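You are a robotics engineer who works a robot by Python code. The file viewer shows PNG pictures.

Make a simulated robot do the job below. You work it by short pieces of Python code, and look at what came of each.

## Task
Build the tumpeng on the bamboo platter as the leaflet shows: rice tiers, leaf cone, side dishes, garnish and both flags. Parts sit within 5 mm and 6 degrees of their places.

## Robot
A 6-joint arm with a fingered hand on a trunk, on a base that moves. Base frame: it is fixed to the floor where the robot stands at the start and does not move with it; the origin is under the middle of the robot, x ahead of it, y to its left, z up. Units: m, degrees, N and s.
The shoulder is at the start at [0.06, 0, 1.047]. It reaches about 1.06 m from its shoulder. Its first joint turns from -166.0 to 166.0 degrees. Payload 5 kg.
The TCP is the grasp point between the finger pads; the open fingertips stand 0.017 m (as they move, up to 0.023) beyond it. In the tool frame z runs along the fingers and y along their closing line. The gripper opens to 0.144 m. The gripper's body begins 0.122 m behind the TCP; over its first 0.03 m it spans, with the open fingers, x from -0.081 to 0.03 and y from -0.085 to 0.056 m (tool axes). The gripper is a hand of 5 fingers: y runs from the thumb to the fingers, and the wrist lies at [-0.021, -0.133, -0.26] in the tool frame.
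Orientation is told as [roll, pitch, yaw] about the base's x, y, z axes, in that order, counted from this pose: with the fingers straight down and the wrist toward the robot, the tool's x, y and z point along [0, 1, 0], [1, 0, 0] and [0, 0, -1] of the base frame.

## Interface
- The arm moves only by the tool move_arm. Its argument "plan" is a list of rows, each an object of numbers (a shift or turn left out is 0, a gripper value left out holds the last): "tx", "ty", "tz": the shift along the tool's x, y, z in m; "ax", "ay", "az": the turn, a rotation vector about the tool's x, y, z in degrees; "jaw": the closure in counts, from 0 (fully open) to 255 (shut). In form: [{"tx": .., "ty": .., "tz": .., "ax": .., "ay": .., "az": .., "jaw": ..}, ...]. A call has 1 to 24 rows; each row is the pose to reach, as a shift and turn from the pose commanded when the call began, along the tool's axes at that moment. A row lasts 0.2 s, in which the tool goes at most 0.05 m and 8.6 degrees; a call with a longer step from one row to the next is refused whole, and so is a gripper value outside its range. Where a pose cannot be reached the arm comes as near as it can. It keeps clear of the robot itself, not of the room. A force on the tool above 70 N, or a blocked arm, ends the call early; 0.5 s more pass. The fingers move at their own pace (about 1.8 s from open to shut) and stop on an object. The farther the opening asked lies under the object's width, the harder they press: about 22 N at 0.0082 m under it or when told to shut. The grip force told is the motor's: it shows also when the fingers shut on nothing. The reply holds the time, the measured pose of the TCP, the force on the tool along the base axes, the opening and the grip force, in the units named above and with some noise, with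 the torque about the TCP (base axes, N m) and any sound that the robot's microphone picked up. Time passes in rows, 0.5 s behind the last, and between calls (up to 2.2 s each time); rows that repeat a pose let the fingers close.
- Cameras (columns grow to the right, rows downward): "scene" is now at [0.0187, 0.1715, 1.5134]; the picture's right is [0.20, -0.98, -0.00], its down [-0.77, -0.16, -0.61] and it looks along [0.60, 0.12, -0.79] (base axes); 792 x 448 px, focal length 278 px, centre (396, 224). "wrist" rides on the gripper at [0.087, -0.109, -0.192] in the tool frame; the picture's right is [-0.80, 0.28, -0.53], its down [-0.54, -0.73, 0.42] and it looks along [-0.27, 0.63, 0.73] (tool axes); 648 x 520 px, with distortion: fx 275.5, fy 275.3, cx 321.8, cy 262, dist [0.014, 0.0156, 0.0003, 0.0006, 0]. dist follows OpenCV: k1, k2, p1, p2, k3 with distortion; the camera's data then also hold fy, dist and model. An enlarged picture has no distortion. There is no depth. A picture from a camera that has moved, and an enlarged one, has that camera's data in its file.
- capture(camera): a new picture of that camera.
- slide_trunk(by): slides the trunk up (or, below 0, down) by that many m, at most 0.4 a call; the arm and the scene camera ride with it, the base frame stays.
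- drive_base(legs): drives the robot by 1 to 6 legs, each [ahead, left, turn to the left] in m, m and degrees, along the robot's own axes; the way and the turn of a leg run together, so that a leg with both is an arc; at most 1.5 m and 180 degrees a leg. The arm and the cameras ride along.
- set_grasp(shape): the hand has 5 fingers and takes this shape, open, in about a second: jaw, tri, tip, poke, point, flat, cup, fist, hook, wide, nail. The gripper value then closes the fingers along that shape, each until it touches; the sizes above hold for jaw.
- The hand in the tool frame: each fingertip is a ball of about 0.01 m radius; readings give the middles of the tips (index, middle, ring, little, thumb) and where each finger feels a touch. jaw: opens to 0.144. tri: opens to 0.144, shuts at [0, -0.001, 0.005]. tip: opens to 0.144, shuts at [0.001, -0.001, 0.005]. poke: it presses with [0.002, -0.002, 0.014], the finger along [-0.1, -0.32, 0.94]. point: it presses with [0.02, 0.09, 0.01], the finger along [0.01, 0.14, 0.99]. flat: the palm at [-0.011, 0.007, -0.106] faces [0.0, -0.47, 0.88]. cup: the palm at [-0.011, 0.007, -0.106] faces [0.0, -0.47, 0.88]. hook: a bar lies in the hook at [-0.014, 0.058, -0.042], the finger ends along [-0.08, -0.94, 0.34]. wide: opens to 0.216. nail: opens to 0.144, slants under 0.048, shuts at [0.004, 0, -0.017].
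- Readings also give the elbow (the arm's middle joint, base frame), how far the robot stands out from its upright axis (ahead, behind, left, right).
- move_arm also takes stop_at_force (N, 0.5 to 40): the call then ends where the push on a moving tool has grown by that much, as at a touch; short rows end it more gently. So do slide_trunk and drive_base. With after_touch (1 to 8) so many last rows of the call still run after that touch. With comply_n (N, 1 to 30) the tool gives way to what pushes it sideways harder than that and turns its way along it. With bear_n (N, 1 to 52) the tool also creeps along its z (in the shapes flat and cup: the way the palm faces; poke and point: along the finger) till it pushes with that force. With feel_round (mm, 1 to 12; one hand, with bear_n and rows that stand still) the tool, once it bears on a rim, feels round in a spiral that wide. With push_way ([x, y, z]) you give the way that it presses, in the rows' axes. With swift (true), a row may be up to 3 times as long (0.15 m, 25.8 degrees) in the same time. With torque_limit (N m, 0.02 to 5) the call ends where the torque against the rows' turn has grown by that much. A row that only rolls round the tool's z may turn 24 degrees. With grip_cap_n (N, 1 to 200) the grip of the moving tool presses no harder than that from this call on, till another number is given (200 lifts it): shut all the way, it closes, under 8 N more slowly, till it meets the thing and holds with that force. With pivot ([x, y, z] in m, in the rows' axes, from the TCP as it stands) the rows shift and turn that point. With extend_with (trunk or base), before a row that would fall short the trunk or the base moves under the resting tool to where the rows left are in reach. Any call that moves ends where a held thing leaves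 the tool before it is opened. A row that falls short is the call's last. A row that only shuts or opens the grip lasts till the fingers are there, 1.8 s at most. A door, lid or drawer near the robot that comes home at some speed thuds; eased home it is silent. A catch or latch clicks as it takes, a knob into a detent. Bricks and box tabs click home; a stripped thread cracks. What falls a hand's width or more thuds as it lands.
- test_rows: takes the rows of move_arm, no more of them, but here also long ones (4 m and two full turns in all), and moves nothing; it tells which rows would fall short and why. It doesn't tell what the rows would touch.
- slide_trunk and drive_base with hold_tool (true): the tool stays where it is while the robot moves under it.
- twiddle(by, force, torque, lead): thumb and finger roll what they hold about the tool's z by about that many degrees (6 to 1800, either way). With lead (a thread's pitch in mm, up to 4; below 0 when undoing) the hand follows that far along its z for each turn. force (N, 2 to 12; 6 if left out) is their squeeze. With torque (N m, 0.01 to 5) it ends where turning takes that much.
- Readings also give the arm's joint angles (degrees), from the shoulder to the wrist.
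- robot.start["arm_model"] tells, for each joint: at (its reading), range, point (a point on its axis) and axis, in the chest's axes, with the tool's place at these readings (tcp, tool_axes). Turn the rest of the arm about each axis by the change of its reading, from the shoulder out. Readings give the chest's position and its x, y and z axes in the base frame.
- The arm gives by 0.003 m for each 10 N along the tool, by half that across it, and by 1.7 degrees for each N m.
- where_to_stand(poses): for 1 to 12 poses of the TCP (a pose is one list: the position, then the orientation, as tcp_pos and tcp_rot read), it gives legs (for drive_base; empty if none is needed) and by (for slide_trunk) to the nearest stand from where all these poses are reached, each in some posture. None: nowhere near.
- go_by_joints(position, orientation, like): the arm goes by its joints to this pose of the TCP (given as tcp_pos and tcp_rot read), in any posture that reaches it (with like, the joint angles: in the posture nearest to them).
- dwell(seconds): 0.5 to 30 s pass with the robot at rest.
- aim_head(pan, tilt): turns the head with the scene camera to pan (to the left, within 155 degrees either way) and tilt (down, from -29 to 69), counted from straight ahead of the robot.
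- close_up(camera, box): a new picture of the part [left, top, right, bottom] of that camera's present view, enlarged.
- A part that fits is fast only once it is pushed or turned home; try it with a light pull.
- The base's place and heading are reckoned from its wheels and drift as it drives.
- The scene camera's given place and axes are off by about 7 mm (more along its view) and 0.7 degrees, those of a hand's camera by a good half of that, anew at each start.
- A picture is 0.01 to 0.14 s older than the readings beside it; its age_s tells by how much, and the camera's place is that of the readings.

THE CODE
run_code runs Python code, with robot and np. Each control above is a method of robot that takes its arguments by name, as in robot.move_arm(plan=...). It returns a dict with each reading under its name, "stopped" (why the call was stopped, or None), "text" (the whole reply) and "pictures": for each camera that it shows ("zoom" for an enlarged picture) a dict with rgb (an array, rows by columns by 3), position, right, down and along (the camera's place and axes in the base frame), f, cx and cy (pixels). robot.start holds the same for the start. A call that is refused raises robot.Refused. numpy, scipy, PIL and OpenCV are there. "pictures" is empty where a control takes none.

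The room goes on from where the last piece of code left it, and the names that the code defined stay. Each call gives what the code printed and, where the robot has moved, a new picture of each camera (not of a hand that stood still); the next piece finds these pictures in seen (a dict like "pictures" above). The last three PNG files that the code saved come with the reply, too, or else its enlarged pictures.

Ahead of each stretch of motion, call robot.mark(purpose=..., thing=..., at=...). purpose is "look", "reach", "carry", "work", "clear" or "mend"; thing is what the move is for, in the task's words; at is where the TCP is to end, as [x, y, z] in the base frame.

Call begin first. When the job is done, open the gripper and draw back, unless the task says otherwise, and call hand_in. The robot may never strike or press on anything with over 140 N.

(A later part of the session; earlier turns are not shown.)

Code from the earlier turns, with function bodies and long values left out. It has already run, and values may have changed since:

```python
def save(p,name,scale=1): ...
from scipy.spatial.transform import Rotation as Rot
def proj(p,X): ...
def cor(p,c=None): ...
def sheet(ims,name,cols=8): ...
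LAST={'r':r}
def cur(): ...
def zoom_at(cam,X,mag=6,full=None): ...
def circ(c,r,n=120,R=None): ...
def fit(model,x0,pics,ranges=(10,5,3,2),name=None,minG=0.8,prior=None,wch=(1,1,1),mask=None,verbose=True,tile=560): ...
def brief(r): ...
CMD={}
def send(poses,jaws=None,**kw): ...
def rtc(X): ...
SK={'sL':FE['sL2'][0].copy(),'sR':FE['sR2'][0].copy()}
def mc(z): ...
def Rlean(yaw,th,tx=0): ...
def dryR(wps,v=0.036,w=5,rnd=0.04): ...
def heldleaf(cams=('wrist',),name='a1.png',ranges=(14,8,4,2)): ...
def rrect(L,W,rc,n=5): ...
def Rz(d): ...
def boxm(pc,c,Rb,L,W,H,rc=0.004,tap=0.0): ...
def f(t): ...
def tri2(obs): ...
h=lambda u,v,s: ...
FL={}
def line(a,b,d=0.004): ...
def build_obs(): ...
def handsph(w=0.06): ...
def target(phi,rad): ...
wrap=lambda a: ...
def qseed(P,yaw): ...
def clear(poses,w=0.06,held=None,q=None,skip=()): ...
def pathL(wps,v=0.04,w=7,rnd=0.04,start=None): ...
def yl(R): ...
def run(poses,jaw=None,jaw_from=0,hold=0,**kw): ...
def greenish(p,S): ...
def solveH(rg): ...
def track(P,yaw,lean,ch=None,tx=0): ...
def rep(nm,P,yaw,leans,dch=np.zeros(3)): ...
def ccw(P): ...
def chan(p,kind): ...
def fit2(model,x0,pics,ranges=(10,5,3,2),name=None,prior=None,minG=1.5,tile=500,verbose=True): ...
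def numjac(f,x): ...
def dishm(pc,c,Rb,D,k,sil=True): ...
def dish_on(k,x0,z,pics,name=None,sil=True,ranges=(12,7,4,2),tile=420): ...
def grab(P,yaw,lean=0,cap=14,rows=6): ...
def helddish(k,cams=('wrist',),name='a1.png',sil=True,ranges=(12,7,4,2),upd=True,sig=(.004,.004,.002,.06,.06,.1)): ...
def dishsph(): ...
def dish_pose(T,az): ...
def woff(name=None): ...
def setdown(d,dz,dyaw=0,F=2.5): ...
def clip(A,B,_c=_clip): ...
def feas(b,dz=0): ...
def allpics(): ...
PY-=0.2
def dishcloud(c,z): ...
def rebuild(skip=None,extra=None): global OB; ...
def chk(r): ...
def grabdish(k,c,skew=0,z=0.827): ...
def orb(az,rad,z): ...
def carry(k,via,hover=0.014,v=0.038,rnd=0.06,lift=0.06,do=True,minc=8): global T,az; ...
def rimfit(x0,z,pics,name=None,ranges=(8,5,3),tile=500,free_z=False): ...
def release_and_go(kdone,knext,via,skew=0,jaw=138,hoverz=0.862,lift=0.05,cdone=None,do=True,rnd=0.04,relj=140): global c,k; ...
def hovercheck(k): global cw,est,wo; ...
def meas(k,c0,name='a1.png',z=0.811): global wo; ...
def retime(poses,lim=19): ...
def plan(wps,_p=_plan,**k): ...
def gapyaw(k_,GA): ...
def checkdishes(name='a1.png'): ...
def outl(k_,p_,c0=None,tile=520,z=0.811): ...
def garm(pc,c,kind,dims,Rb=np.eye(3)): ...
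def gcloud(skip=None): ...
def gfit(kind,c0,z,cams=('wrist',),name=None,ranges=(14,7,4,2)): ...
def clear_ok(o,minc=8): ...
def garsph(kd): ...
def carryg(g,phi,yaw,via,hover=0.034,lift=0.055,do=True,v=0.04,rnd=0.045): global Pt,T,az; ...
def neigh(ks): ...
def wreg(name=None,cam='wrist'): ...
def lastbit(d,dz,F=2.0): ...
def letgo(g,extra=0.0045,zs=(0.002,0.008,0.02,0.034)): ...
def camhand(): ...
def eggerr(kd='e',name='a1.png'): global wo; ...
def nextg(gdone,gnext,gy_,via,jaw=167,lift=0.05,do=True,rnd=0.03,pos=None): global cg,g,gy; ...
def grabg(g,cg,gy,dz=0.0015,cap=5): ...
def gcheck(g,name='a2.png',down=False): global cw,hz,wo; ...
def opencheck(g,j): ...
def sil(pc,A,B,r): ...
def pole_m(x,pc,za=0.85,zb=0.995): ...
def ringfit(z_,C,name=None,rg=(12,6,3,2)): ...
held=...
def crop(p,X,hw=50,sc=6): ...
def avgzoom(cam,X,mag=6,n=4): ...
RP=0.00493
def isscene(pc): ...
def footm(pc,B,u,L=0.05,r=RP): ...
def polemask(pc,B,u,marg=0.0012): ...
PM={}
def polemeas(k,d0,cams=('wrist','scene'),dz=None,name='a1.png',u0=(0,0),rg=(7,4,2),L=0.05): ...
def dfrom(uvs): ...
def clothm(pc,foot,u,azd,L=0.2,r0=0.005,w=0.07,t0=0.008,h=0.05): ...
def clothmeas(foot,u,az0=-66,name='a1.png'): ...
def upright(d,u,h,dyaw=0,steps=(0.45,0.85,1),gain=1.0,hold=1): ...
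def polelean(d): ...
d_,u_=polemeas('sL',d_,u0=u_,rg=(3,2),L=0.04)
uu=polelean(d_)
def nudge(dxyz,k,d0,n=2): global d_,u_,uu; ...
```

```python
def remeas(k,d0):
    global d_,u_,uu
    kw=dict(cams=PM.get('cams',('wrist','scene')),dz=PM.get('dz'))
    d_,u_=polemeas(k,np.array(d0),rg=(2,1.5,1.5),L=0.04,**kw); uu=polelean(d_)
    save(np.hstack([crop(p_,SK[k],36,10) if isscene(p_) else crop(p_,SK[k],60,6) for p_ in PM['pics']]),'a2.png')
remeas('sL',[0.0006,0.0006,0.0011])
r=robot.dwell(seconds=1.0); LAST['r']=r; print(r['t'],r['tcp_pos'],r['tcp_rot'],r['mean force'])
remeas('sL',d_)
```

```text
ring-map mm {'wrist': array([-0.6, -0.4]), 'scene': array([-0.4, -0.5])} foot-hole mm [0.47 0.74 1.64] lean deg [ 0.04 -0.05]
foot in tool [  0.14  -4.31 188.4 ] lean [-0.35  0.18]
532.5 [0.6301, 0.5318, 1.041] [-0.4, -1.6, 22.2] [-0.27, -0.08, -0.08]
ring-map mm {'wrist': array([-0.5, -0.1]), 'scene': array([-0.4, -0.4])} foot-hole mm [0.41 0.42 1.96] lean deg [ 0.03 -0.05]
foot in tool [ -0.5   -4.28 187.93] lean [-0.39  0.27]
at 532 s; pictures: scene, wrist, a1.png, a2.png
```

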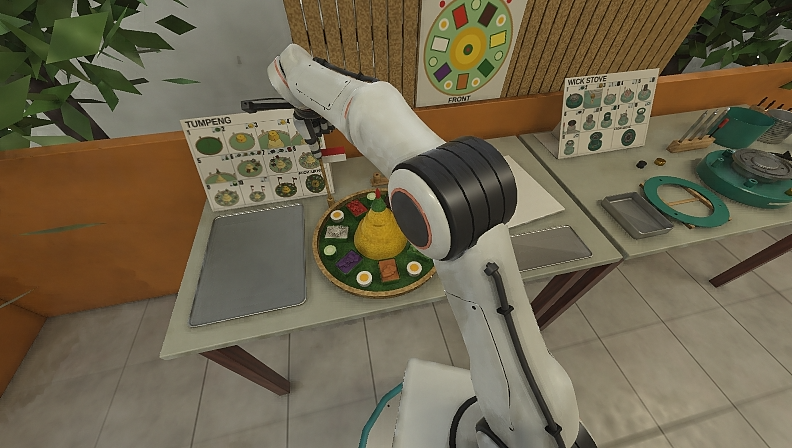

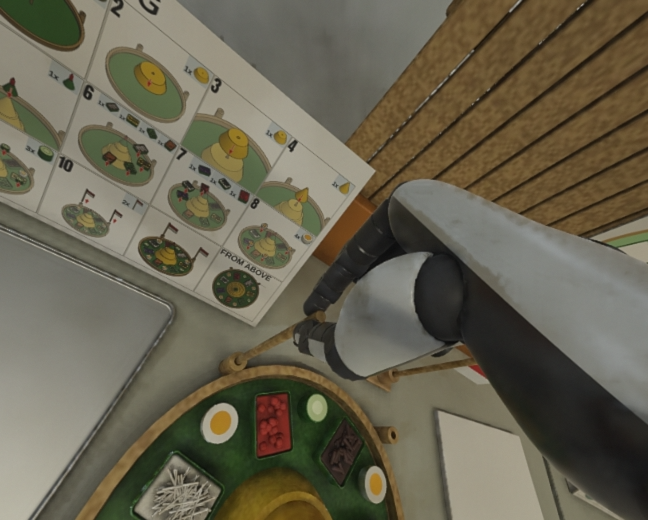

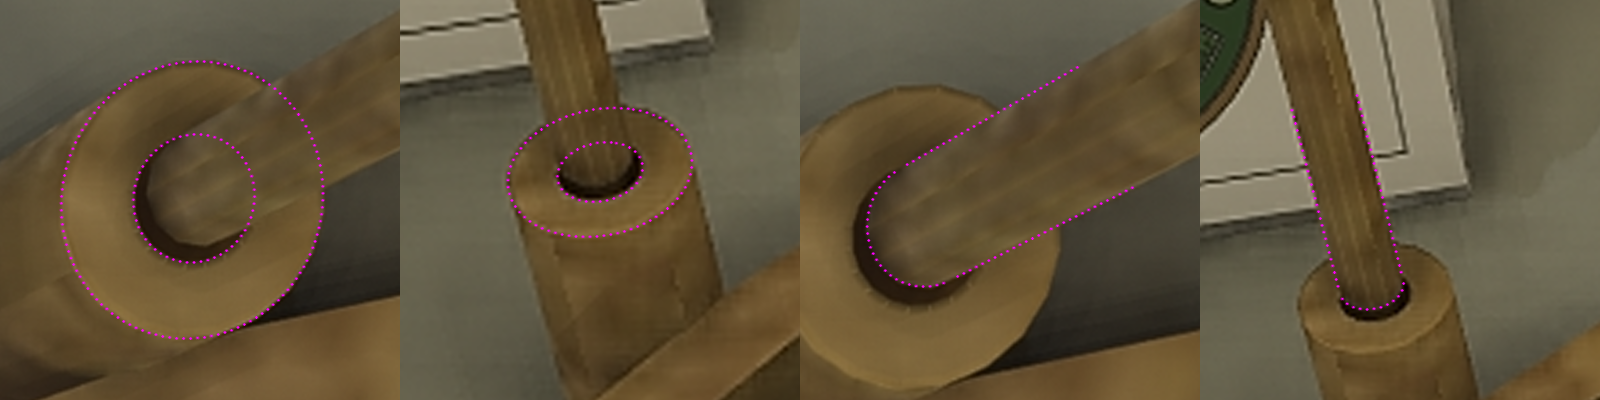

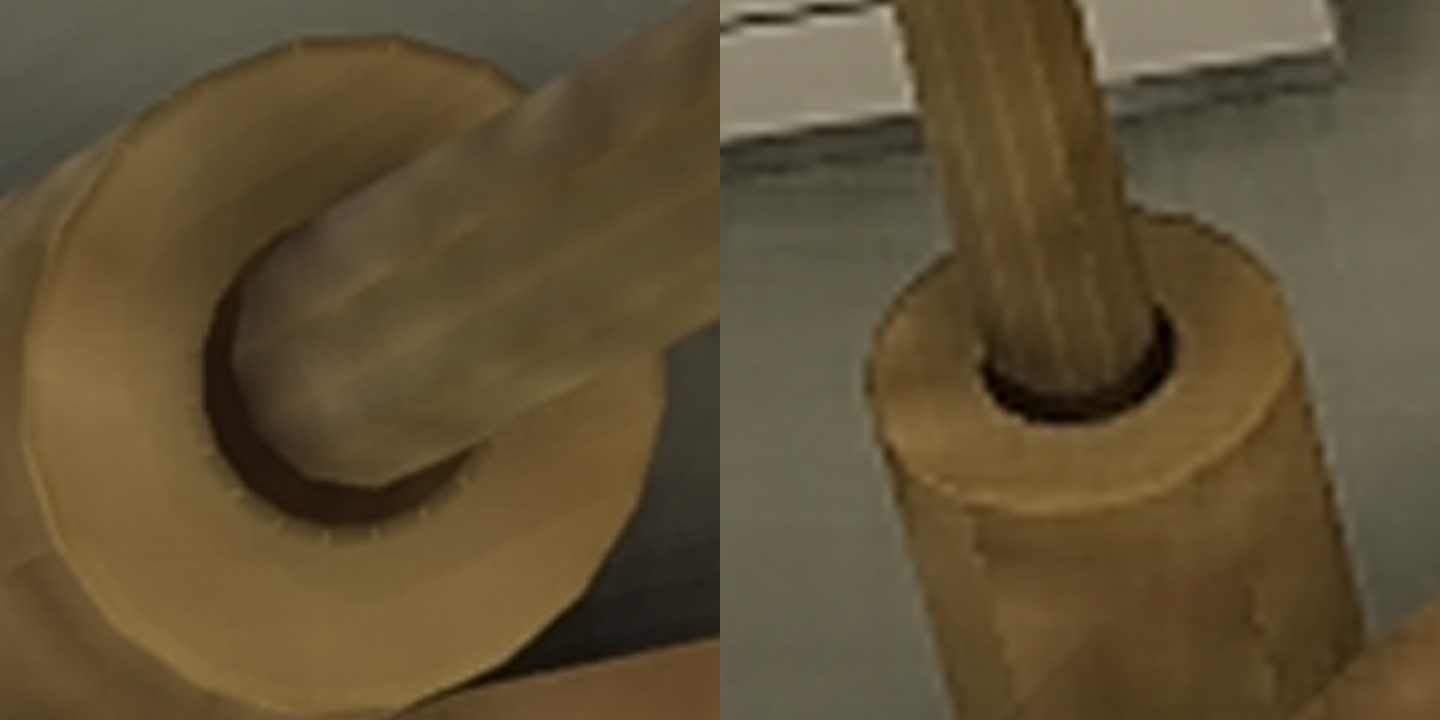

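```python
def easein(d,h,depth=0.007,F=2.0,gain=0.75):
    Pa=CMD['P']+np.r_[-gain*d[:2],0]; Ra=CMD['R'].copy(); P0_=CMD['P'].copy()
    zs=list(np.arange(0.0008,h+0.0016,0.0006))+list(np.arange(h+0.0025,h+depth,0.0015))+[h+depth]
    ps=[((P0_+Pa)/2-[0,0,0.0001],Ra),(Pa-[0,0,0.0003],Ra)]+[(Pa-[0,0,z_],Ra) for z_ in zs]
    r=chk(send(ps,stop_at_force=F)); brief(r); print('went down',round((P0_[2]-CMD['P'][2])*1000,1)); return r
ZH=CMD['P'][2]-d_[2]   # commanded TCP height with the foot at the mouth
r=easein(d_,d_[2])
zw=avgzoom('wrist',SK['sL']); zs=avgzoom('scene',SK['sL']); save(np.hstack([crop(zw,SK['sL'],60,6),crop(zs,SK['sL'],36,10)]),'a2.png')
```

```text
t 535.2 pos [0.6297, 0.5291, 1.0328] [-0.4, -1.6, 22.2] meanF None F [0.6, 0.1, -0.9] T [0.03, -0.01, 0.02] w 0.0072 gf 7.6 None
   tips [[0.0014, 0.013, 0.0055], [-0.012, -0.0028, -0.0839], [-0.0366, -0.0069, -0.0921], [-0.0517, -0.0081, -0.0996], [-0.0005, -0.0134, 0.0038]] 
   touch  [[0.0007, 0.0049, 0.005], -, -, -, [-0.0006, -0.0051, 0.0038]]
went down 9.0
at 535 s; pictures: scene, wrist, a2.png
```

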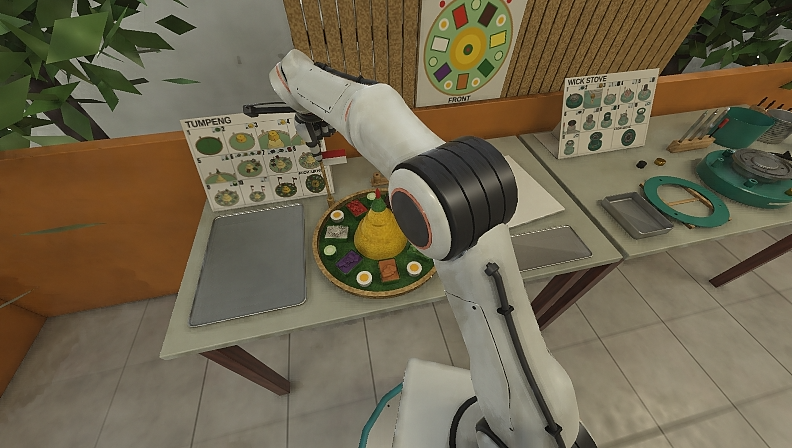

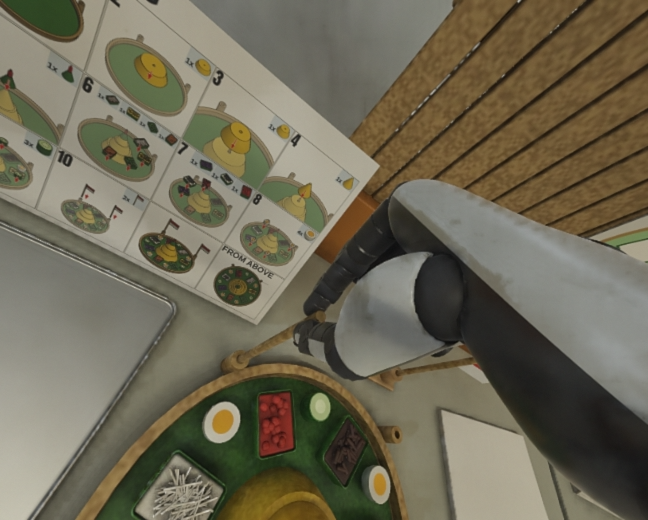

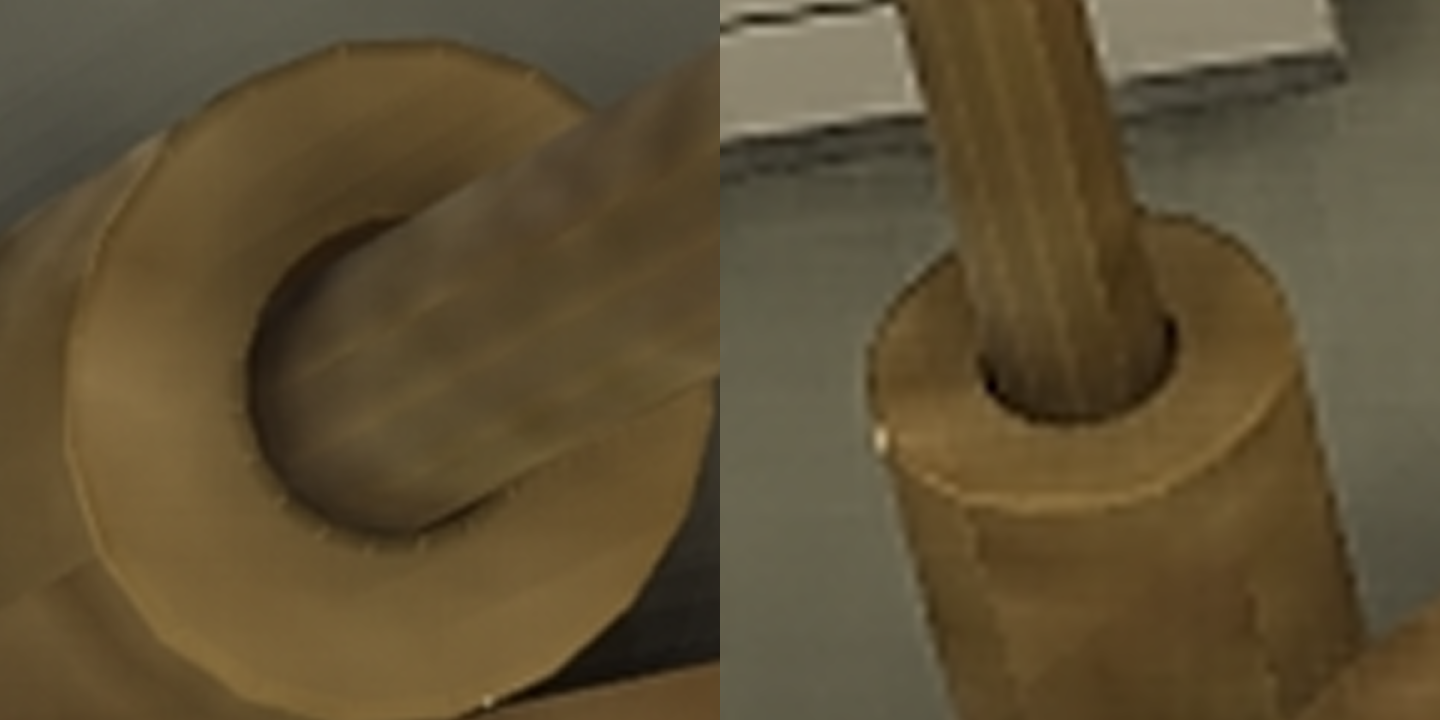

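```python
def godown(maxd=0.05,F=3.0):
    P0_,Ra=CMD['P'].copy(),CMD['R'].copy(); done=ZH-P0_[2]
    zs=list(np.arange(done+0.004,0.026,0.004))+list(np.arange(0.028,maxd+1e-4,0.002))
    r=chk(send([(np.r_[P0_[:2],ZH-z_],Ra) for z_ in zs],stop_at_force=F)); brief(r); print('depth cmd',round((ZH-CMD['P'][2])*1000,1)); return r
r=godown()
zw=avgzoom('wrist',SK['sL']); zs=avgzoom('scene',SK['sL']+[0,0,0.08],4); save(np.hstack([zw['rgb'][:448],zs['rgb']]),'a2.png')
```

```text
t 538.2 pos [0.6305, 0.5298, 1.0006] [-0.5, -1.6, 22.2] meanF None F [-0.2, -0.1, -0.4] T [0.0, -0.01, -0.01] w 0.0066 gf 6.8 stopped in row 13: the force on the tool changed by as much as was asked; the commanded pose now lies on the row's line, as far along as the tool got
   tips [[0.0023, 0.0114, 0.005], [-0.012, -0.0028, -0.0839], [-0.0354, -0.0064, -0.0925], [-0.0517, -0.0081, -0.0996], [-0.0005, -0.0134, 0.0038]] 
   touch  [[-0.0015, 0.0055, 0.0049], -, -, -, [-0.0008, -0.0044, 0.004]]
depth cmd 38.8
at 538 s; pictures: scene, wrist, a2.png
```

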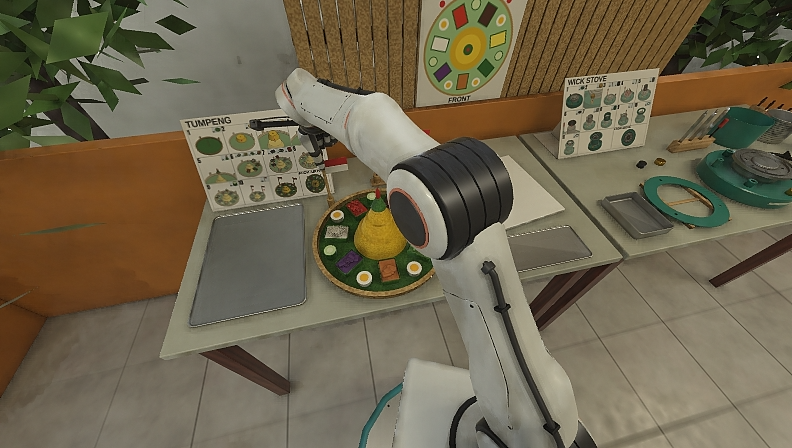

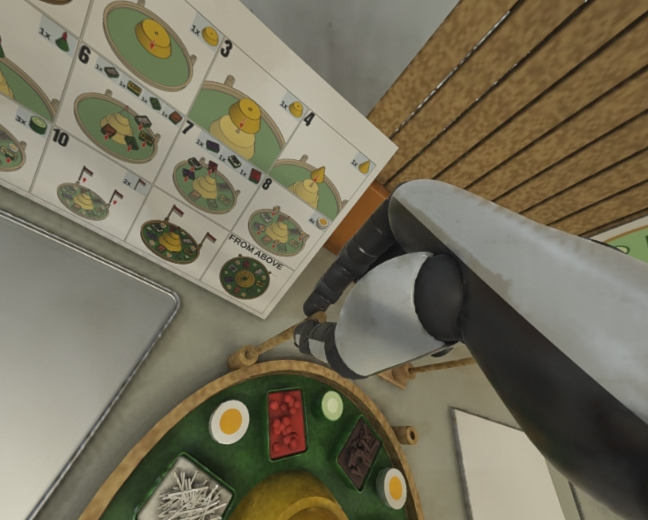

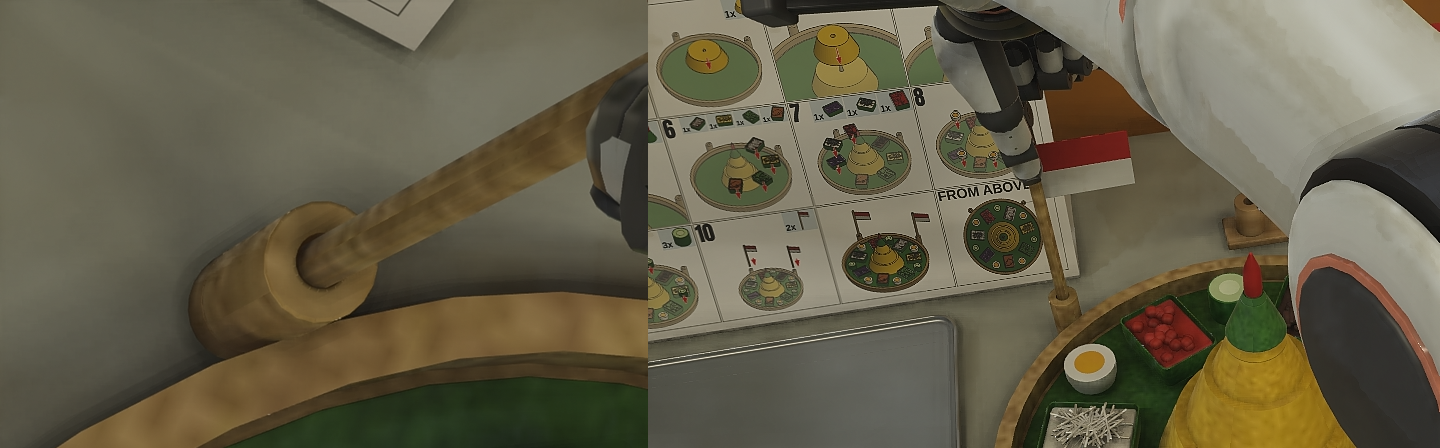

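```python
def standmeas(k,name='a1.png',az0=-66,cam='scene'):
    C=SK[k]; p_=avgzoom('scene',C+[0,0,0.075],5,2); pc=cor(p_); ims=[]
    mk=polemask(pc,C,[0,0,1]); c=fit(lambda x,pc:[(proj(pc,circ([x[0],x[1],C[2]],r_,60)),True) for r_ in (0.00552,0.01193)],C[:2],[p_],ranges=(4,2),mask=mk,name=ims,tile=500,verbose=False)
    piv=np.r_[c,0.83]; e=np.array([np.cos(np.radians(az0)),np.sin(np.radians(az0)),0])
    def m(x,pc):
        u=np.array([0,0,1.])+e*x[0]+np.cross([0,0,1.],e)*x[4]; u/=np.linalg.norm(u); foot=piv-u*0.02
        return sil(pc,foot+u*0.045,foot+u*0.135,RP)+clothm(pc,foot,u,x[1],L=x[2],w=x[3])
    x=fit(m,[0.0,az0,0.2,0.07,0],[p_],ranges=(12,7,4,2),name=ims,tile=500,verbose=False,prior=lambda x:np.r_[x[4]/0.002]); sheet(ims,name,2)
    print(k,'ring-map',((c-C[:2])*1000).round(1),'lean',round(np.degrees(x[0]),2),'cloth az',round(x[1],1),'want',round(PY-90,1),'top z',round(0.81+x[2],4),'w',round(x[3],4)); return x
x=standmeas('sL')
```

```text
sL ring-map [-0.5 -0.3] lean 0.4 cloth az -62.6 want -66.3 top z 1.0107 w 0.0701
at 538 s; pictures: a1.png
```

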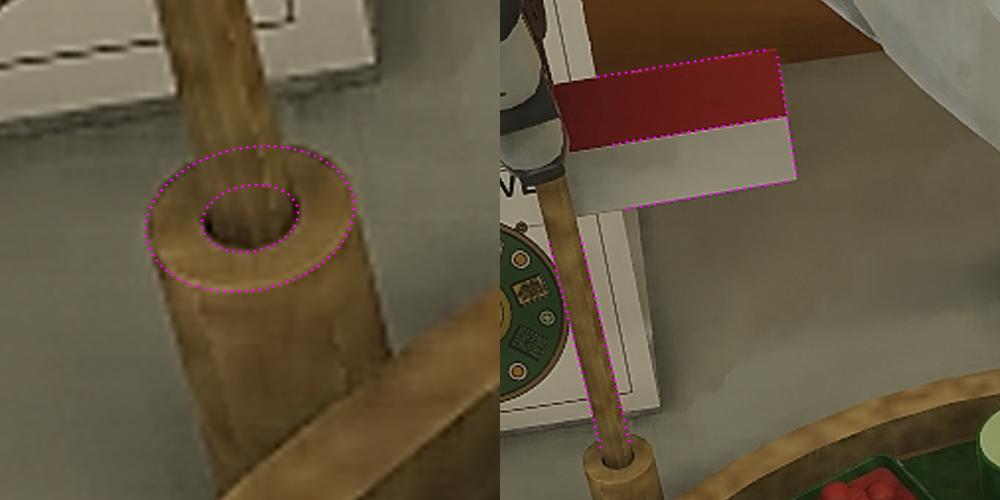

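```python
def turnpole(dy):
    Rc=Rot.from_euler('z',dy,degrees=True).as_matrix(); pin=CMD['P']+CMD['R']@[-0.0005,0,0.0045]
    return (pin+Rc@(CMD['P']-pin),Rc@CMD['R'])
robot.mark(purpose='work',thing='flag',at=[float(v_) for v_ in CMD['P']])
r=chk(send([turnpole(-1.5),turnpole(-3.0)])); brief(r); x=standmeas('sL')
```

```text
t 539.0 pos [0.6294, 0.5299, 1.0022] [-0.4, -1.4, 19.5] meanF None F [-0.1, 0.4, 1.1] T [-0.04, -0.02, 0.0] w 0.0045 gf 7.4 None
   tips [[0.0014, 0.0119, 0.0053], [-0.012, -0.0028, -0.0839], [-0.0354, -0.0064, -0.0925], [-0.0517, -0.0081, -0.0996], [-0.0005, -0.0134, 0.0038]] 
   touch  [[0.0001, 0.0053, 0.0053], -, -, -, [-0.0014, -0.0041, 0.0053]]
sL ring-map [-0.3 -0.4] lean -0.01 cloth az -67.0 want -66.3 top z 1.0109 w 0.0702
at 539 s; pictures: scene, wrist, a1.png
```

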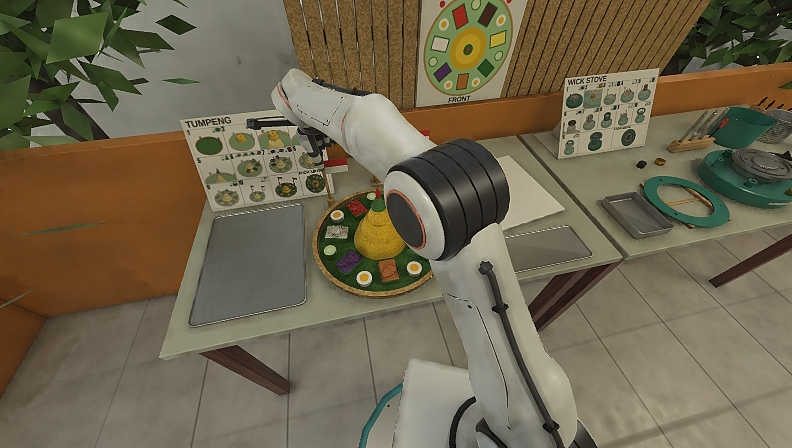

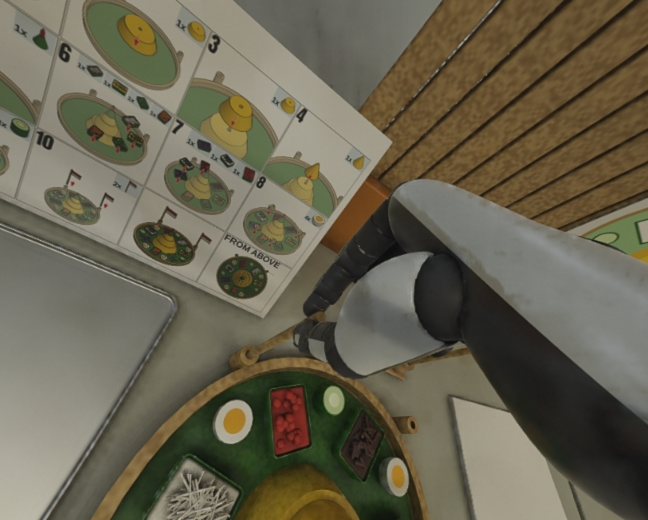

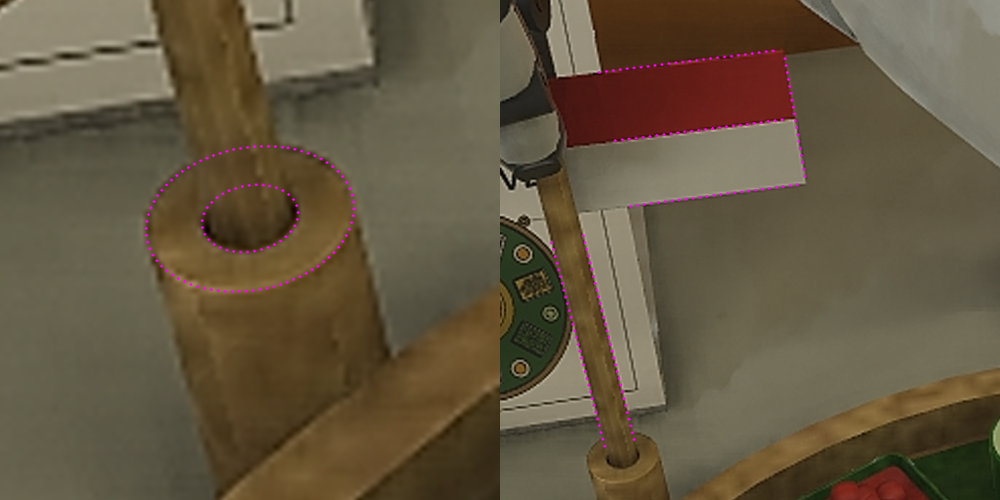

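```python
robot.mark(purpose='clear',thing='flag',at=[float(v_) for v_ in CMD['P']+[0,0,0.05]])
r=chk(send([(CMD['P'],CMD['R'])]*2,[212,212])); brief(r); x=standmeas('sL')
```

```text
t 540.9 pos [0.6295, 0.5297, 1.0018] [-0.4, -1.4, 19.5] meanF  [0.14, 0.1, 0.59] F [-0.2, -0.5, -0.7] T [0.0, -0.02, -0.01] w 0.0221 gf 0.2 None
   tips [[0.0004, 0.022, 0.0062], [-0.0119, -0.0054, -0.0681], [-0.0352, -0.0106, -0.0787], [-0.0515, -0.0113, -0.0878], [0.0001, -0.023, 0.0039]] 
   touch None
sL ring-map [-0.5 -0.4] lean 0.79 cloth az -66.5 want -66.3 top z 1.0112 w 0.07
at 541 s; pictures: scene, wrist, a1.png
```

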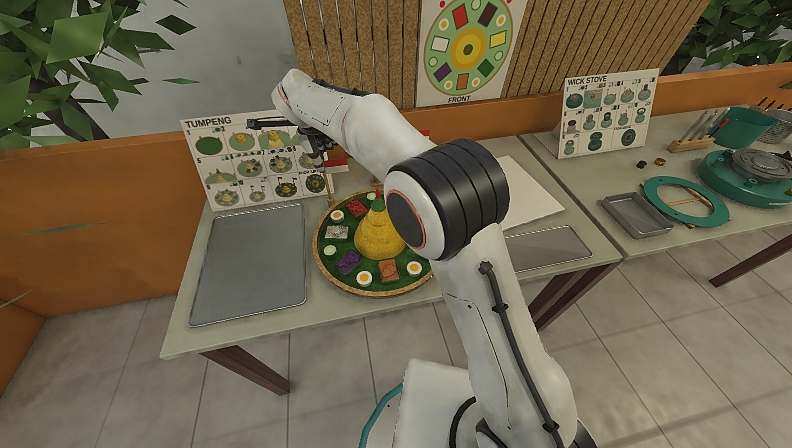

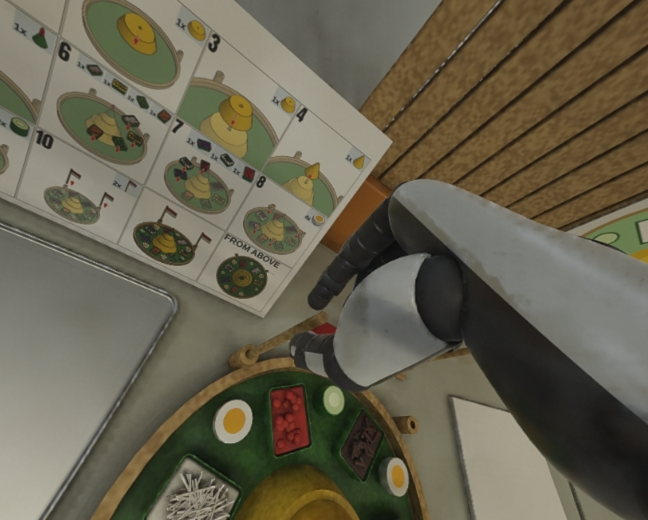

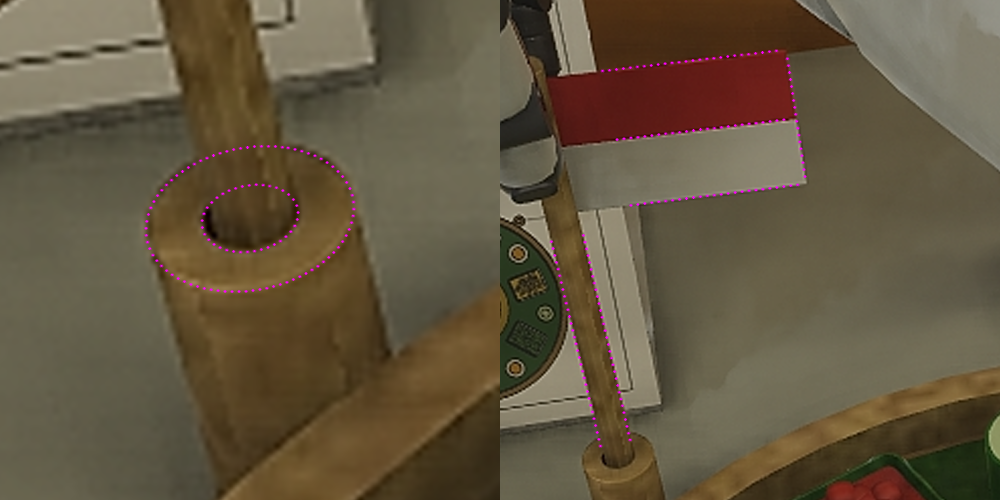

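```python
e66=np.array([np.cos(np.radians(-66.4)),np.sin(np.radians(-66.4)),0])
FL['top1']=np.r_[SK['sL'][:2],1.011]+e66*0.0025; FL['h1']=SK['sL'].copy(); FL['c1t']=FL['top1']+e66*0.075-[0,0,0.009]; FL['c1b']=FL['c1t']-[0,0,0.05]
rebuild(extra=gcloud())
top=np.array([0.8418,0.3026,1.0095]); hole=np.array([0.8396,0.3082,0.841]); piv=hole-[0,0,0.015]; u=(top-piv)/np.linalg.norm(top-piv)
Rg=Rlean(24.3,1.85); Pg=top-u*0.013-Rg@[0,-0.0005,0.005]; y0,l0=yl(CMD['R'])
ps_=[(CMD['P']+[0,0,0.008],CMD['R'])]+plan([(CMD['P']+[0,0,0.055],y0,0),(Pg+u*0.06,24.3,1.85),(Pg+u*0.032,24.3,1.85)],v=0.04,rnd=0.015)
o,q=clear(ps_,w=0.027); o2=clear(ps_[2:],w=0.027)[0]; print(o,o2,q.round()); print(np.array([p_[0] for p_ in ps_]).round(4))
if o['ik']<0.5 and clear_ok(o2) and o['flag1']>3:
    robot.mark(purpose='reach',thing='flag',at=[float(v_) for v_ in Pg])
    r=chk(run(ps_,hold=2)); brief(r)
    zt_=zoom_at('wrist',top,6); zb_=zoom_at('wrist',hole,6); ims=[]
    xc=fit(lambda x,pc:[(proj(pc,circ([x[0],x[1],top[2]],x[2],60)),True)],[*top[:2],0.0049],[zt_],ranges=(12,6,4,2),name=ims,tile=500)
    xh=fit(lambda x,pc:[(proj(pc,circ([x[0],x[1],0.841],r_,60)),True) for r_ in (0.0055,0.014)],hole[:2],[zb_],ranges=(10,6,4,2),name=ims,tile=500)
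    sheet(ims,'a1.png',2); print(camhand()[0],cur()[0],CMD['P'])
    x=standmeas('sL','a2.png')
```

```text
{'n': 13, 'ik': 0.0, 'dq': 8, 'm5': 52, 'tump': 152, 'rim': 143, 'flag1': 9, 'flag2': 18, 'leaflet': 125, 'dishes': 159, 'garnish': 157} {'n': 11, 'ik': 0.0, 'dq': 8, 'm5': 56, 'tump': 152, 'rim': 181, 'flag1': 33, 'flag2': 18, 'leaflet': 138, 'dishes': 198, 'garnish': 202} [-18.  49.  40. -11.  63. -24.]
[[0.6305 0.5298 1.0086]
 [0.6305 0.5298 1.019 ]
 [0.6346 0.5254 1.0537]
 [0.6593 0.4988 1.0564]
 [0.6843 0.4719 1.0571]
 [0.7093 0.445  1.0578]
 [0.7343 0.4181 1.0585]
 [0.7593 0.3912 1.0592]
 [0.7843 0.3643 1.0599]
 [0.8093 0.3374 1.0605]
 [0.8343 0.3105 1.0611]
 [0.8427 0.3017 1.0445]
 [0.8425 0.3021 1.0335]]
t 544.0 pos [0.8425, 0.3021, 1.0336] [1.9, 0.0, 24.3] meanF  [-0.3, 0.05, -0.41] F [0.1, 0.3, 0.2] T [0.03, 0.02, -0.03] w 0.0221 gf 0.1 None
   tips [[0.0004, 0.022, 0.0062], [-0.0126, -0.0061, -0.0679], [-0.0352, -0.0106, -0.0787], [-0.0515, -0.0113, -0.0878], [0.0001, -0.023, 0.0039]] 
   touch None
[0.844  0.3023 0.0048] n 54 inl 0.91
[0.8418 0.308 ] n 148 inl 0.84
[0.8454 0.3027 1.0334] [0.8425 0.3021 1.0336] [0.8425 0.3021 1.0335]
sL ring-map [-0.6 -0.5] lean 0.8 cloth az -66.4 want -66.3 top z 1.0104 w 0.0699
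at 544 s; pictures: scene, wrist, a1.png, a2.png
```

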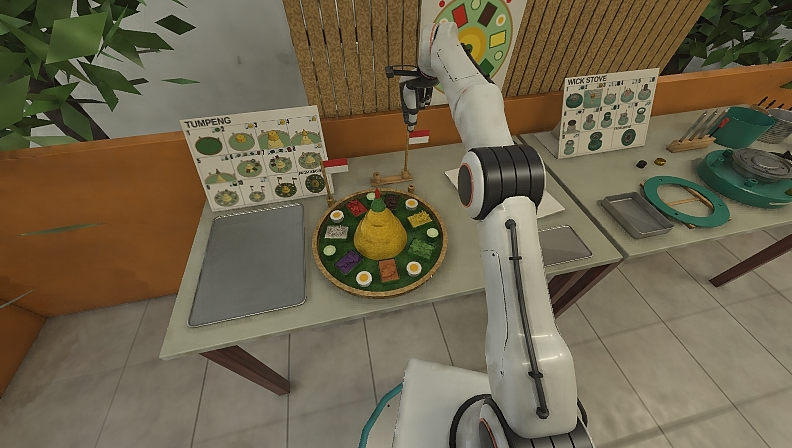

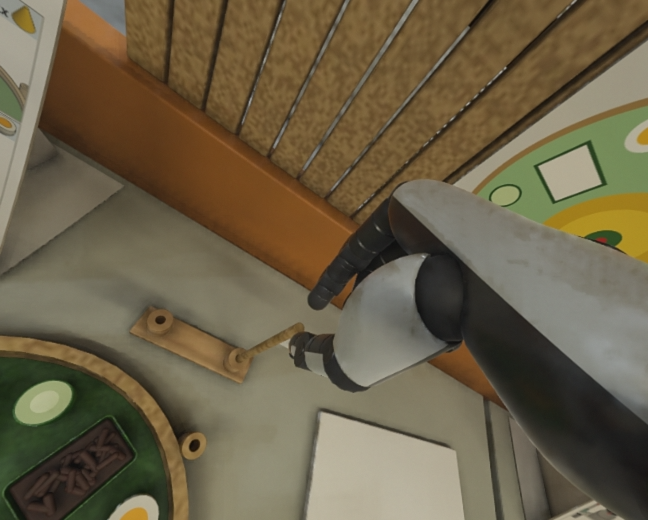

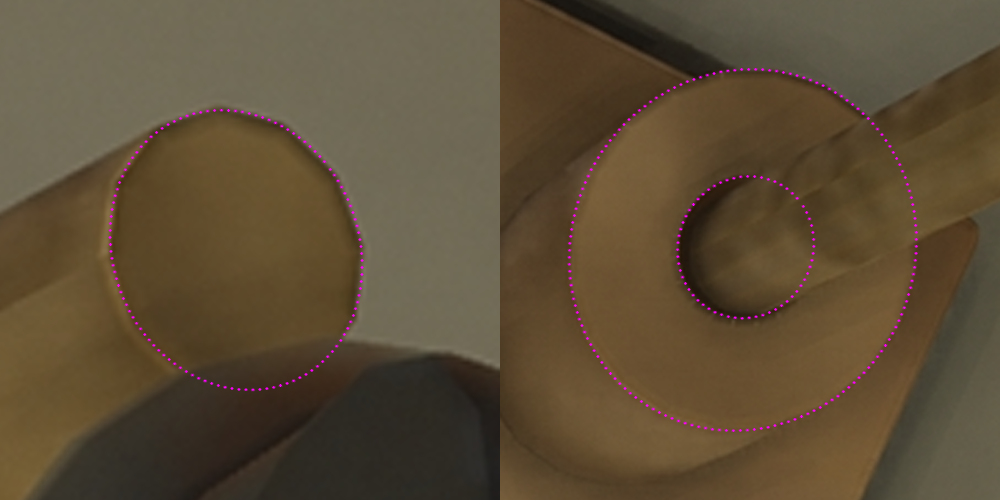

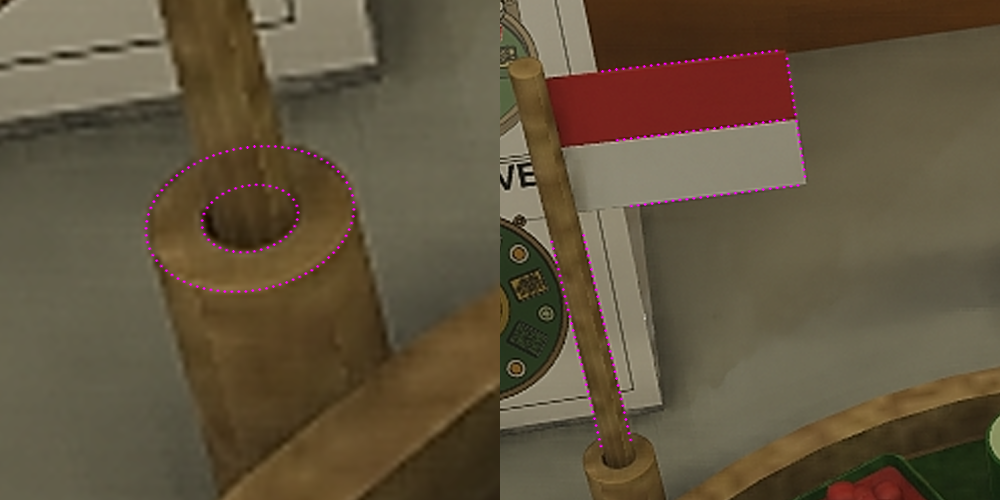

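```python
Pc,R=camhand(); tt=R.T@(np.r_[xc[:2],top[2]]-Pc); print(tt)
Rg=CMD['R'].copy(); Pg=CMD['P']+R@(tt-[0.0,-0.0003,-0.0085]); print(Pg)
u=-Rg[:,2]
r=chk(send([(Pg+u*0.02,Rg),(Pg+u*0.008,Rg),(Pg+u*0.002,Rg),(Pg,Rg),(Pg,Rg)])); brief(r)
zt2=zoom_at('wrist',np.r_[xc[:2],top[2]],6); ims=[]
xc2=fit(lambda x,pc:[(proj(pc,circ([x[0],x[1],top[2]],x[2],60)),True)],[*xc[:2],0.0049],[zt2],ranges=(14,7,4,2),name=ims,tile=520)
Pc,R=camhand(); print('top in tool',R.T@(np.r_[xc2[:2],top[2]]-Pc),Pc,CMD['P'])
save(np.hstack([zt2['rgb'],ims[0]]),'a1.png')
```

```text
[-0.0005 -0.0015  0.0239]
[0.8413 0.3021 1.0011]
t 545.2 pos [0.8429, 0.3026, 1.0013] [1.9, 0.0, 24.1] meanF None F [-0.4, -0.5, -0.7] T [0.0, 0.01, -0.01] w 0.0221 gf 0.1 None
   tips [[0.0004, 0.022, 0.0062], [-0.0126, -0.0061, -0.0679], [-0.0352, -0.0106, -0.0787], [-0.0515, -0.0113, -0.0878], [0.0001, -0.023, 0.0039]] 
   touch None
[0.8416 0.3028 0.005 ] n 61 inl 0.87
top in tool [ 0.001  -0.0009 -0.0099] [0.8427 0.3025 0.9996] [0.8413 0.3021 1.0011]
at 545 s; pictures: scene, wrist, a1.png
```

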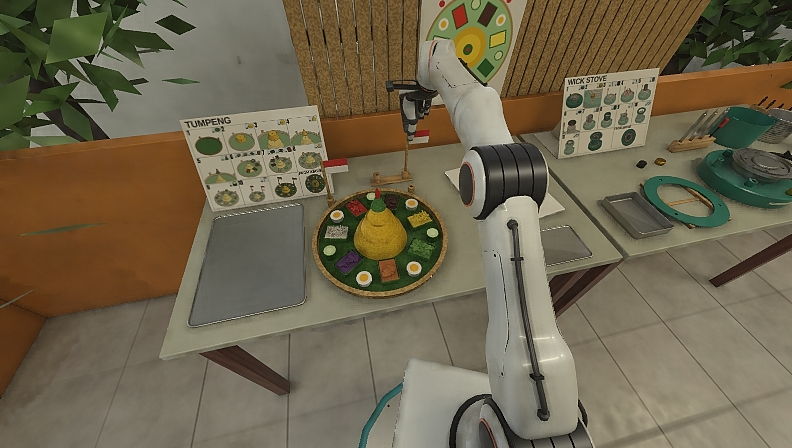

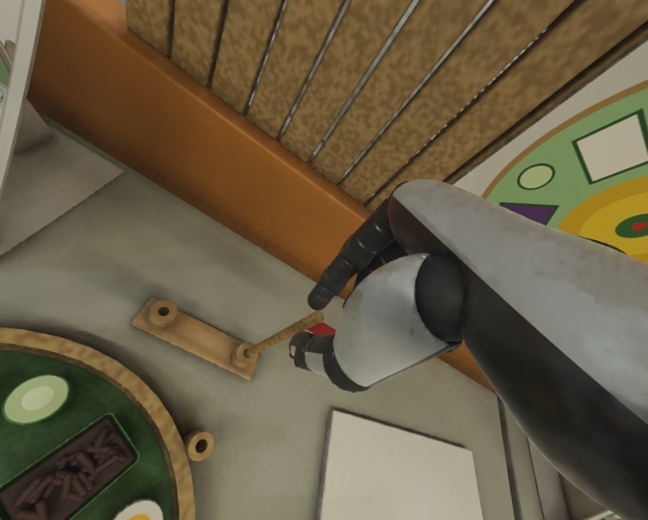

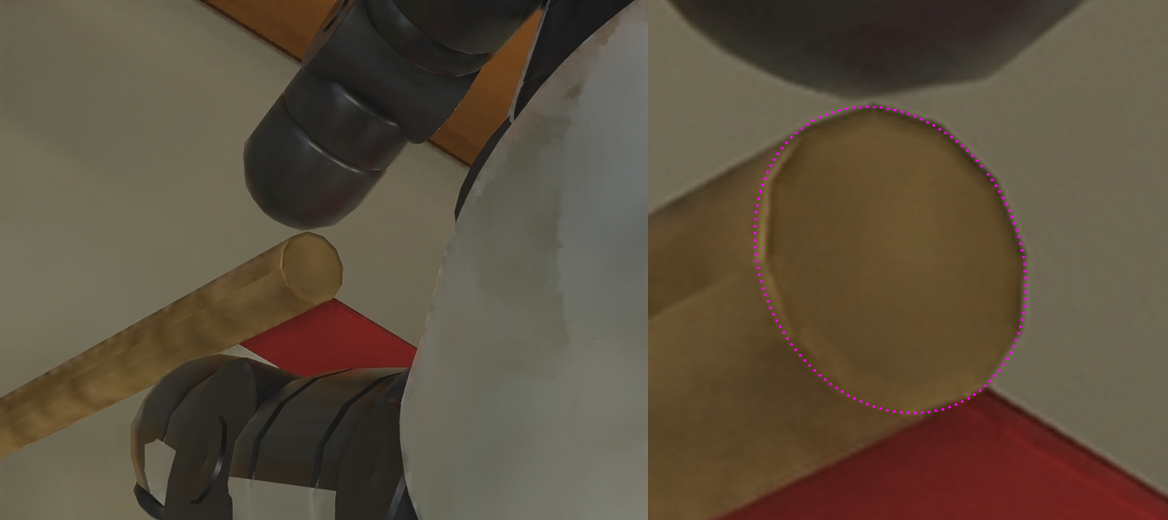

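```python
r=chk(send([(CMD['P'],CMD['R'])]*2,[255]*2,grip_cap_n=7)); brief(r)
zt3=zoom_at('wrist',top,6); zb3=zoom_at('wrist',hole,6); ims=[]
xc3=fit(lambda x,pc:[(proj(pc,circ([x[0],x[1],top[2]],x[2],60)),True)],[*xc2[:2],0.0049],[zt3],ranges=(12,6,4,2),name=ims,tile=520)
xh3=fit(lambda x,pc:[(proj(pc,circ([x[0],x[1],0.841],r_,60)),True) for r_ in (0.0055,0.014)],hole[:2],[zb3],ranges=(10,6,4,2),name=ims,tile=520)
Pc,R=camhand(); print('top in tool',R.T@(np.r_[xc3[:2],top[2]]-Pc),Pc,CMD['P'],'top-hole',xc3[:2]-xh3)
save(np.hstack([zt3['rgb'],zb3['rgb']]),'a1.png'); save(zoom_at('scene',top-[0,0,0.1],6)['rgb'],'a2.png')
```

```text
t 546.9 pos [0.8429, 0.3027, 1.0016] [1.9, -0.1, 24.1] meanF  [-0.04, 0.18, 0.24] F [0.7, 0.0, -0.3] T [0.02, 0.0, -0.04] w 0.0042 gf 7.0 None
   tips [[0.0018, 0.0117, 0.005], [-0.0115, -0.006, -0.0776], [-0.0354, -0.009, -0.0892], [-0.0511, -0.009, -0.0964], [0.0001, -0.014, 0.0041]] 
   touch  [[0.0004, 0.0038, 0.0059], -, -, -, [0.0005, -0.0052, 0.0038]]
[0.8419 0.3025 0.0048] n 60 inl 0.83
[0.8402 0.3085] n 160 inl 0.83
top in tool [ 0.0005 -0.0009 -0.0095] [0.8428 0.3027 1.    ] [0.8413 0.3021 1.0011] top-hole [ 0.0017 -0.006 ]
at 547 s; pictures: scene, wrist, a1.png, a2.png
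```

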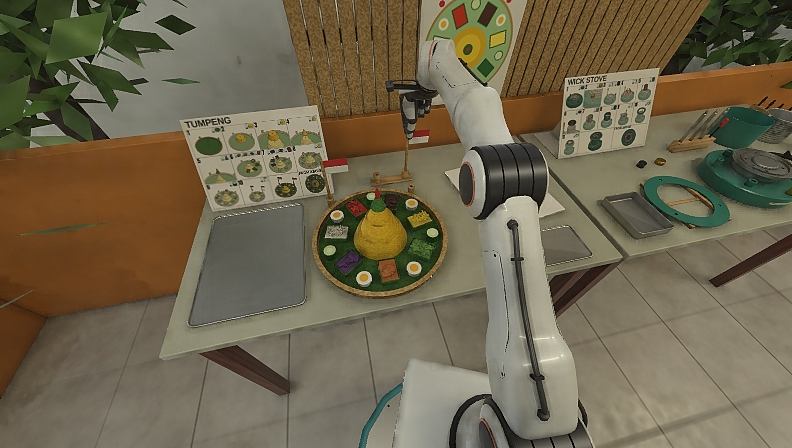

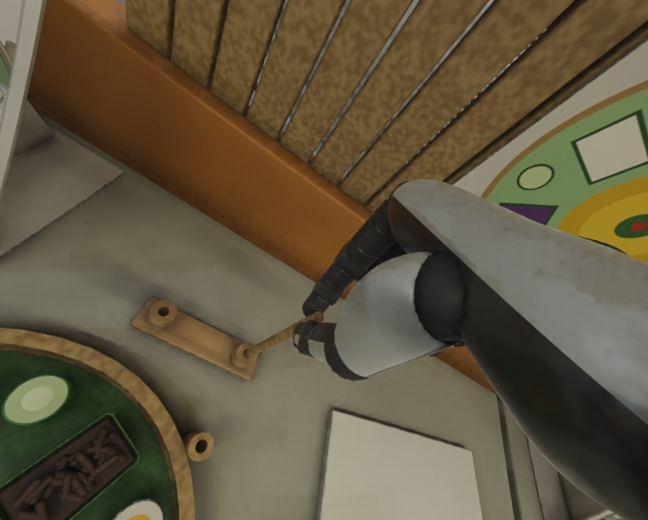

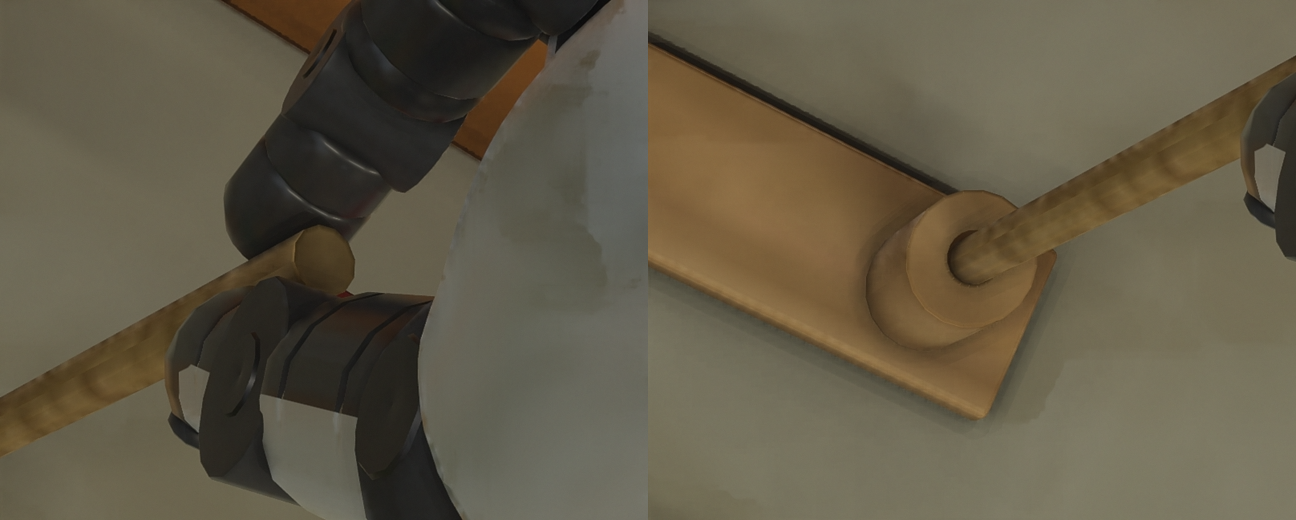

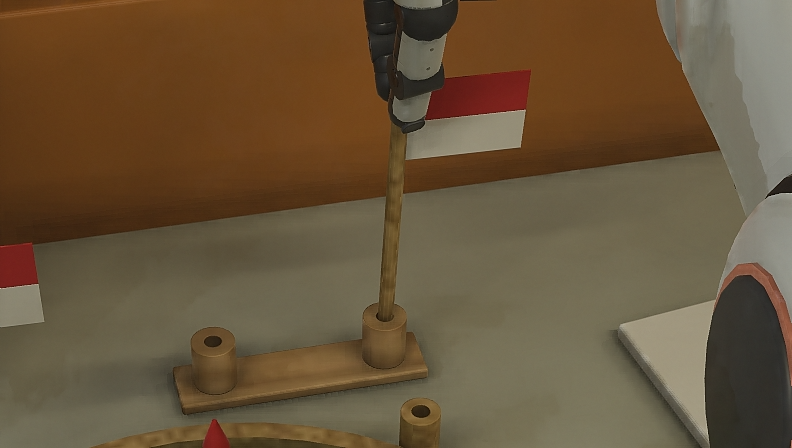

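```python
robot.mark(purpose='carry',thing='flag',at=[float(SK['sR'][0]),float(SK['sR'][1]),1.002])
Rv=Rlean(24.0,0); P0=CMD['P'].copy(); sh=np.array([-0.0017,0.0055,0])
r=chk(send([(P0+sh*0.7,Rlean(24.1,0.55)),(P0+sh+[0,0,0.002],Rv),(P0+sh+[0,0,0.008],Rv),(P0+sh+[0,0,0.016],Rv),(P0+sh+[0,0,0.024],Rv)])); brief(r)
zb4=zoom_at('wrist',hole,6); zs4=zoom_at('scene',top-[0,0,0.09],6); save(np.hstack([zb4['rgb'][:448],zs4['rgb']]),'a1.png')
FL.pop('top2'); rebuild(extra=gcloud()); ZG=P0[2]; offc=(P0+sh)[:2]-hole[:2]; print(offc)
Rt=Rot.from_euler('y',-1.3,degrees=True).as_matrix()@Rlean(22.5,0)
Pa=np.r_[SK['sR'][:2]+[-0.0008,0.0003],ZG+0.052]; Ph=CMD['P']+[0,0,0.026]
def mixR(s): return Rot.from_rotvec(Rot.from_matrix(Rt@Rv.T).as_rotvec()*s).as_matrix()@Rv
ps2=[(CMD['P']+[0,0,0.010],Rv),(Ph,Rv)]+[(Ph+(Pa-Ph)*s+[0,0,z_],mixR(s)) for s,z_ in ((0.08,0.009),(0.3,0.011),(0.55,0.011),(0.8,0.009),(0.95,0.005),(1,0))]
o,q=clear(ps2[2:],w=0.01,held=held); print(o,q.round())
```

```text
t 548.4 pos [0.8409, 0.3089, 1.0256] [0.0, 0.2, 24.3] meanF None F [-0.4, -0.2, 0.2] T [0.01, 0.0, 0.0] w 0.0042 gf 7.2 None
   tips [[0.0018, 0.0117, 0.005], [-0.0117, -0.0032, -0.0835], [-0.0351, -0.0072, -0.0931], [-0.0511, -0.0068, -0.0998], [0.0001, -0.014, 0.0041]] 
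   touch  [[0.0, 0.0042, 0.0061], -, -, -, [0.0006, -0.0054, 0.0042]]
[-0.     -0.0006]
{'n': 6, 'ik': 0.0, 'dq': 11, 'm5': 47, 'tump': 142, 'rim': 6, 'flag1': 200, 'leaflet': 266, 'dishes': 51, 'garnish': 51} [-20.  25.  77. -10.  47. -16.]
at 548 s; pictures: scene, wrist, a1.png
```

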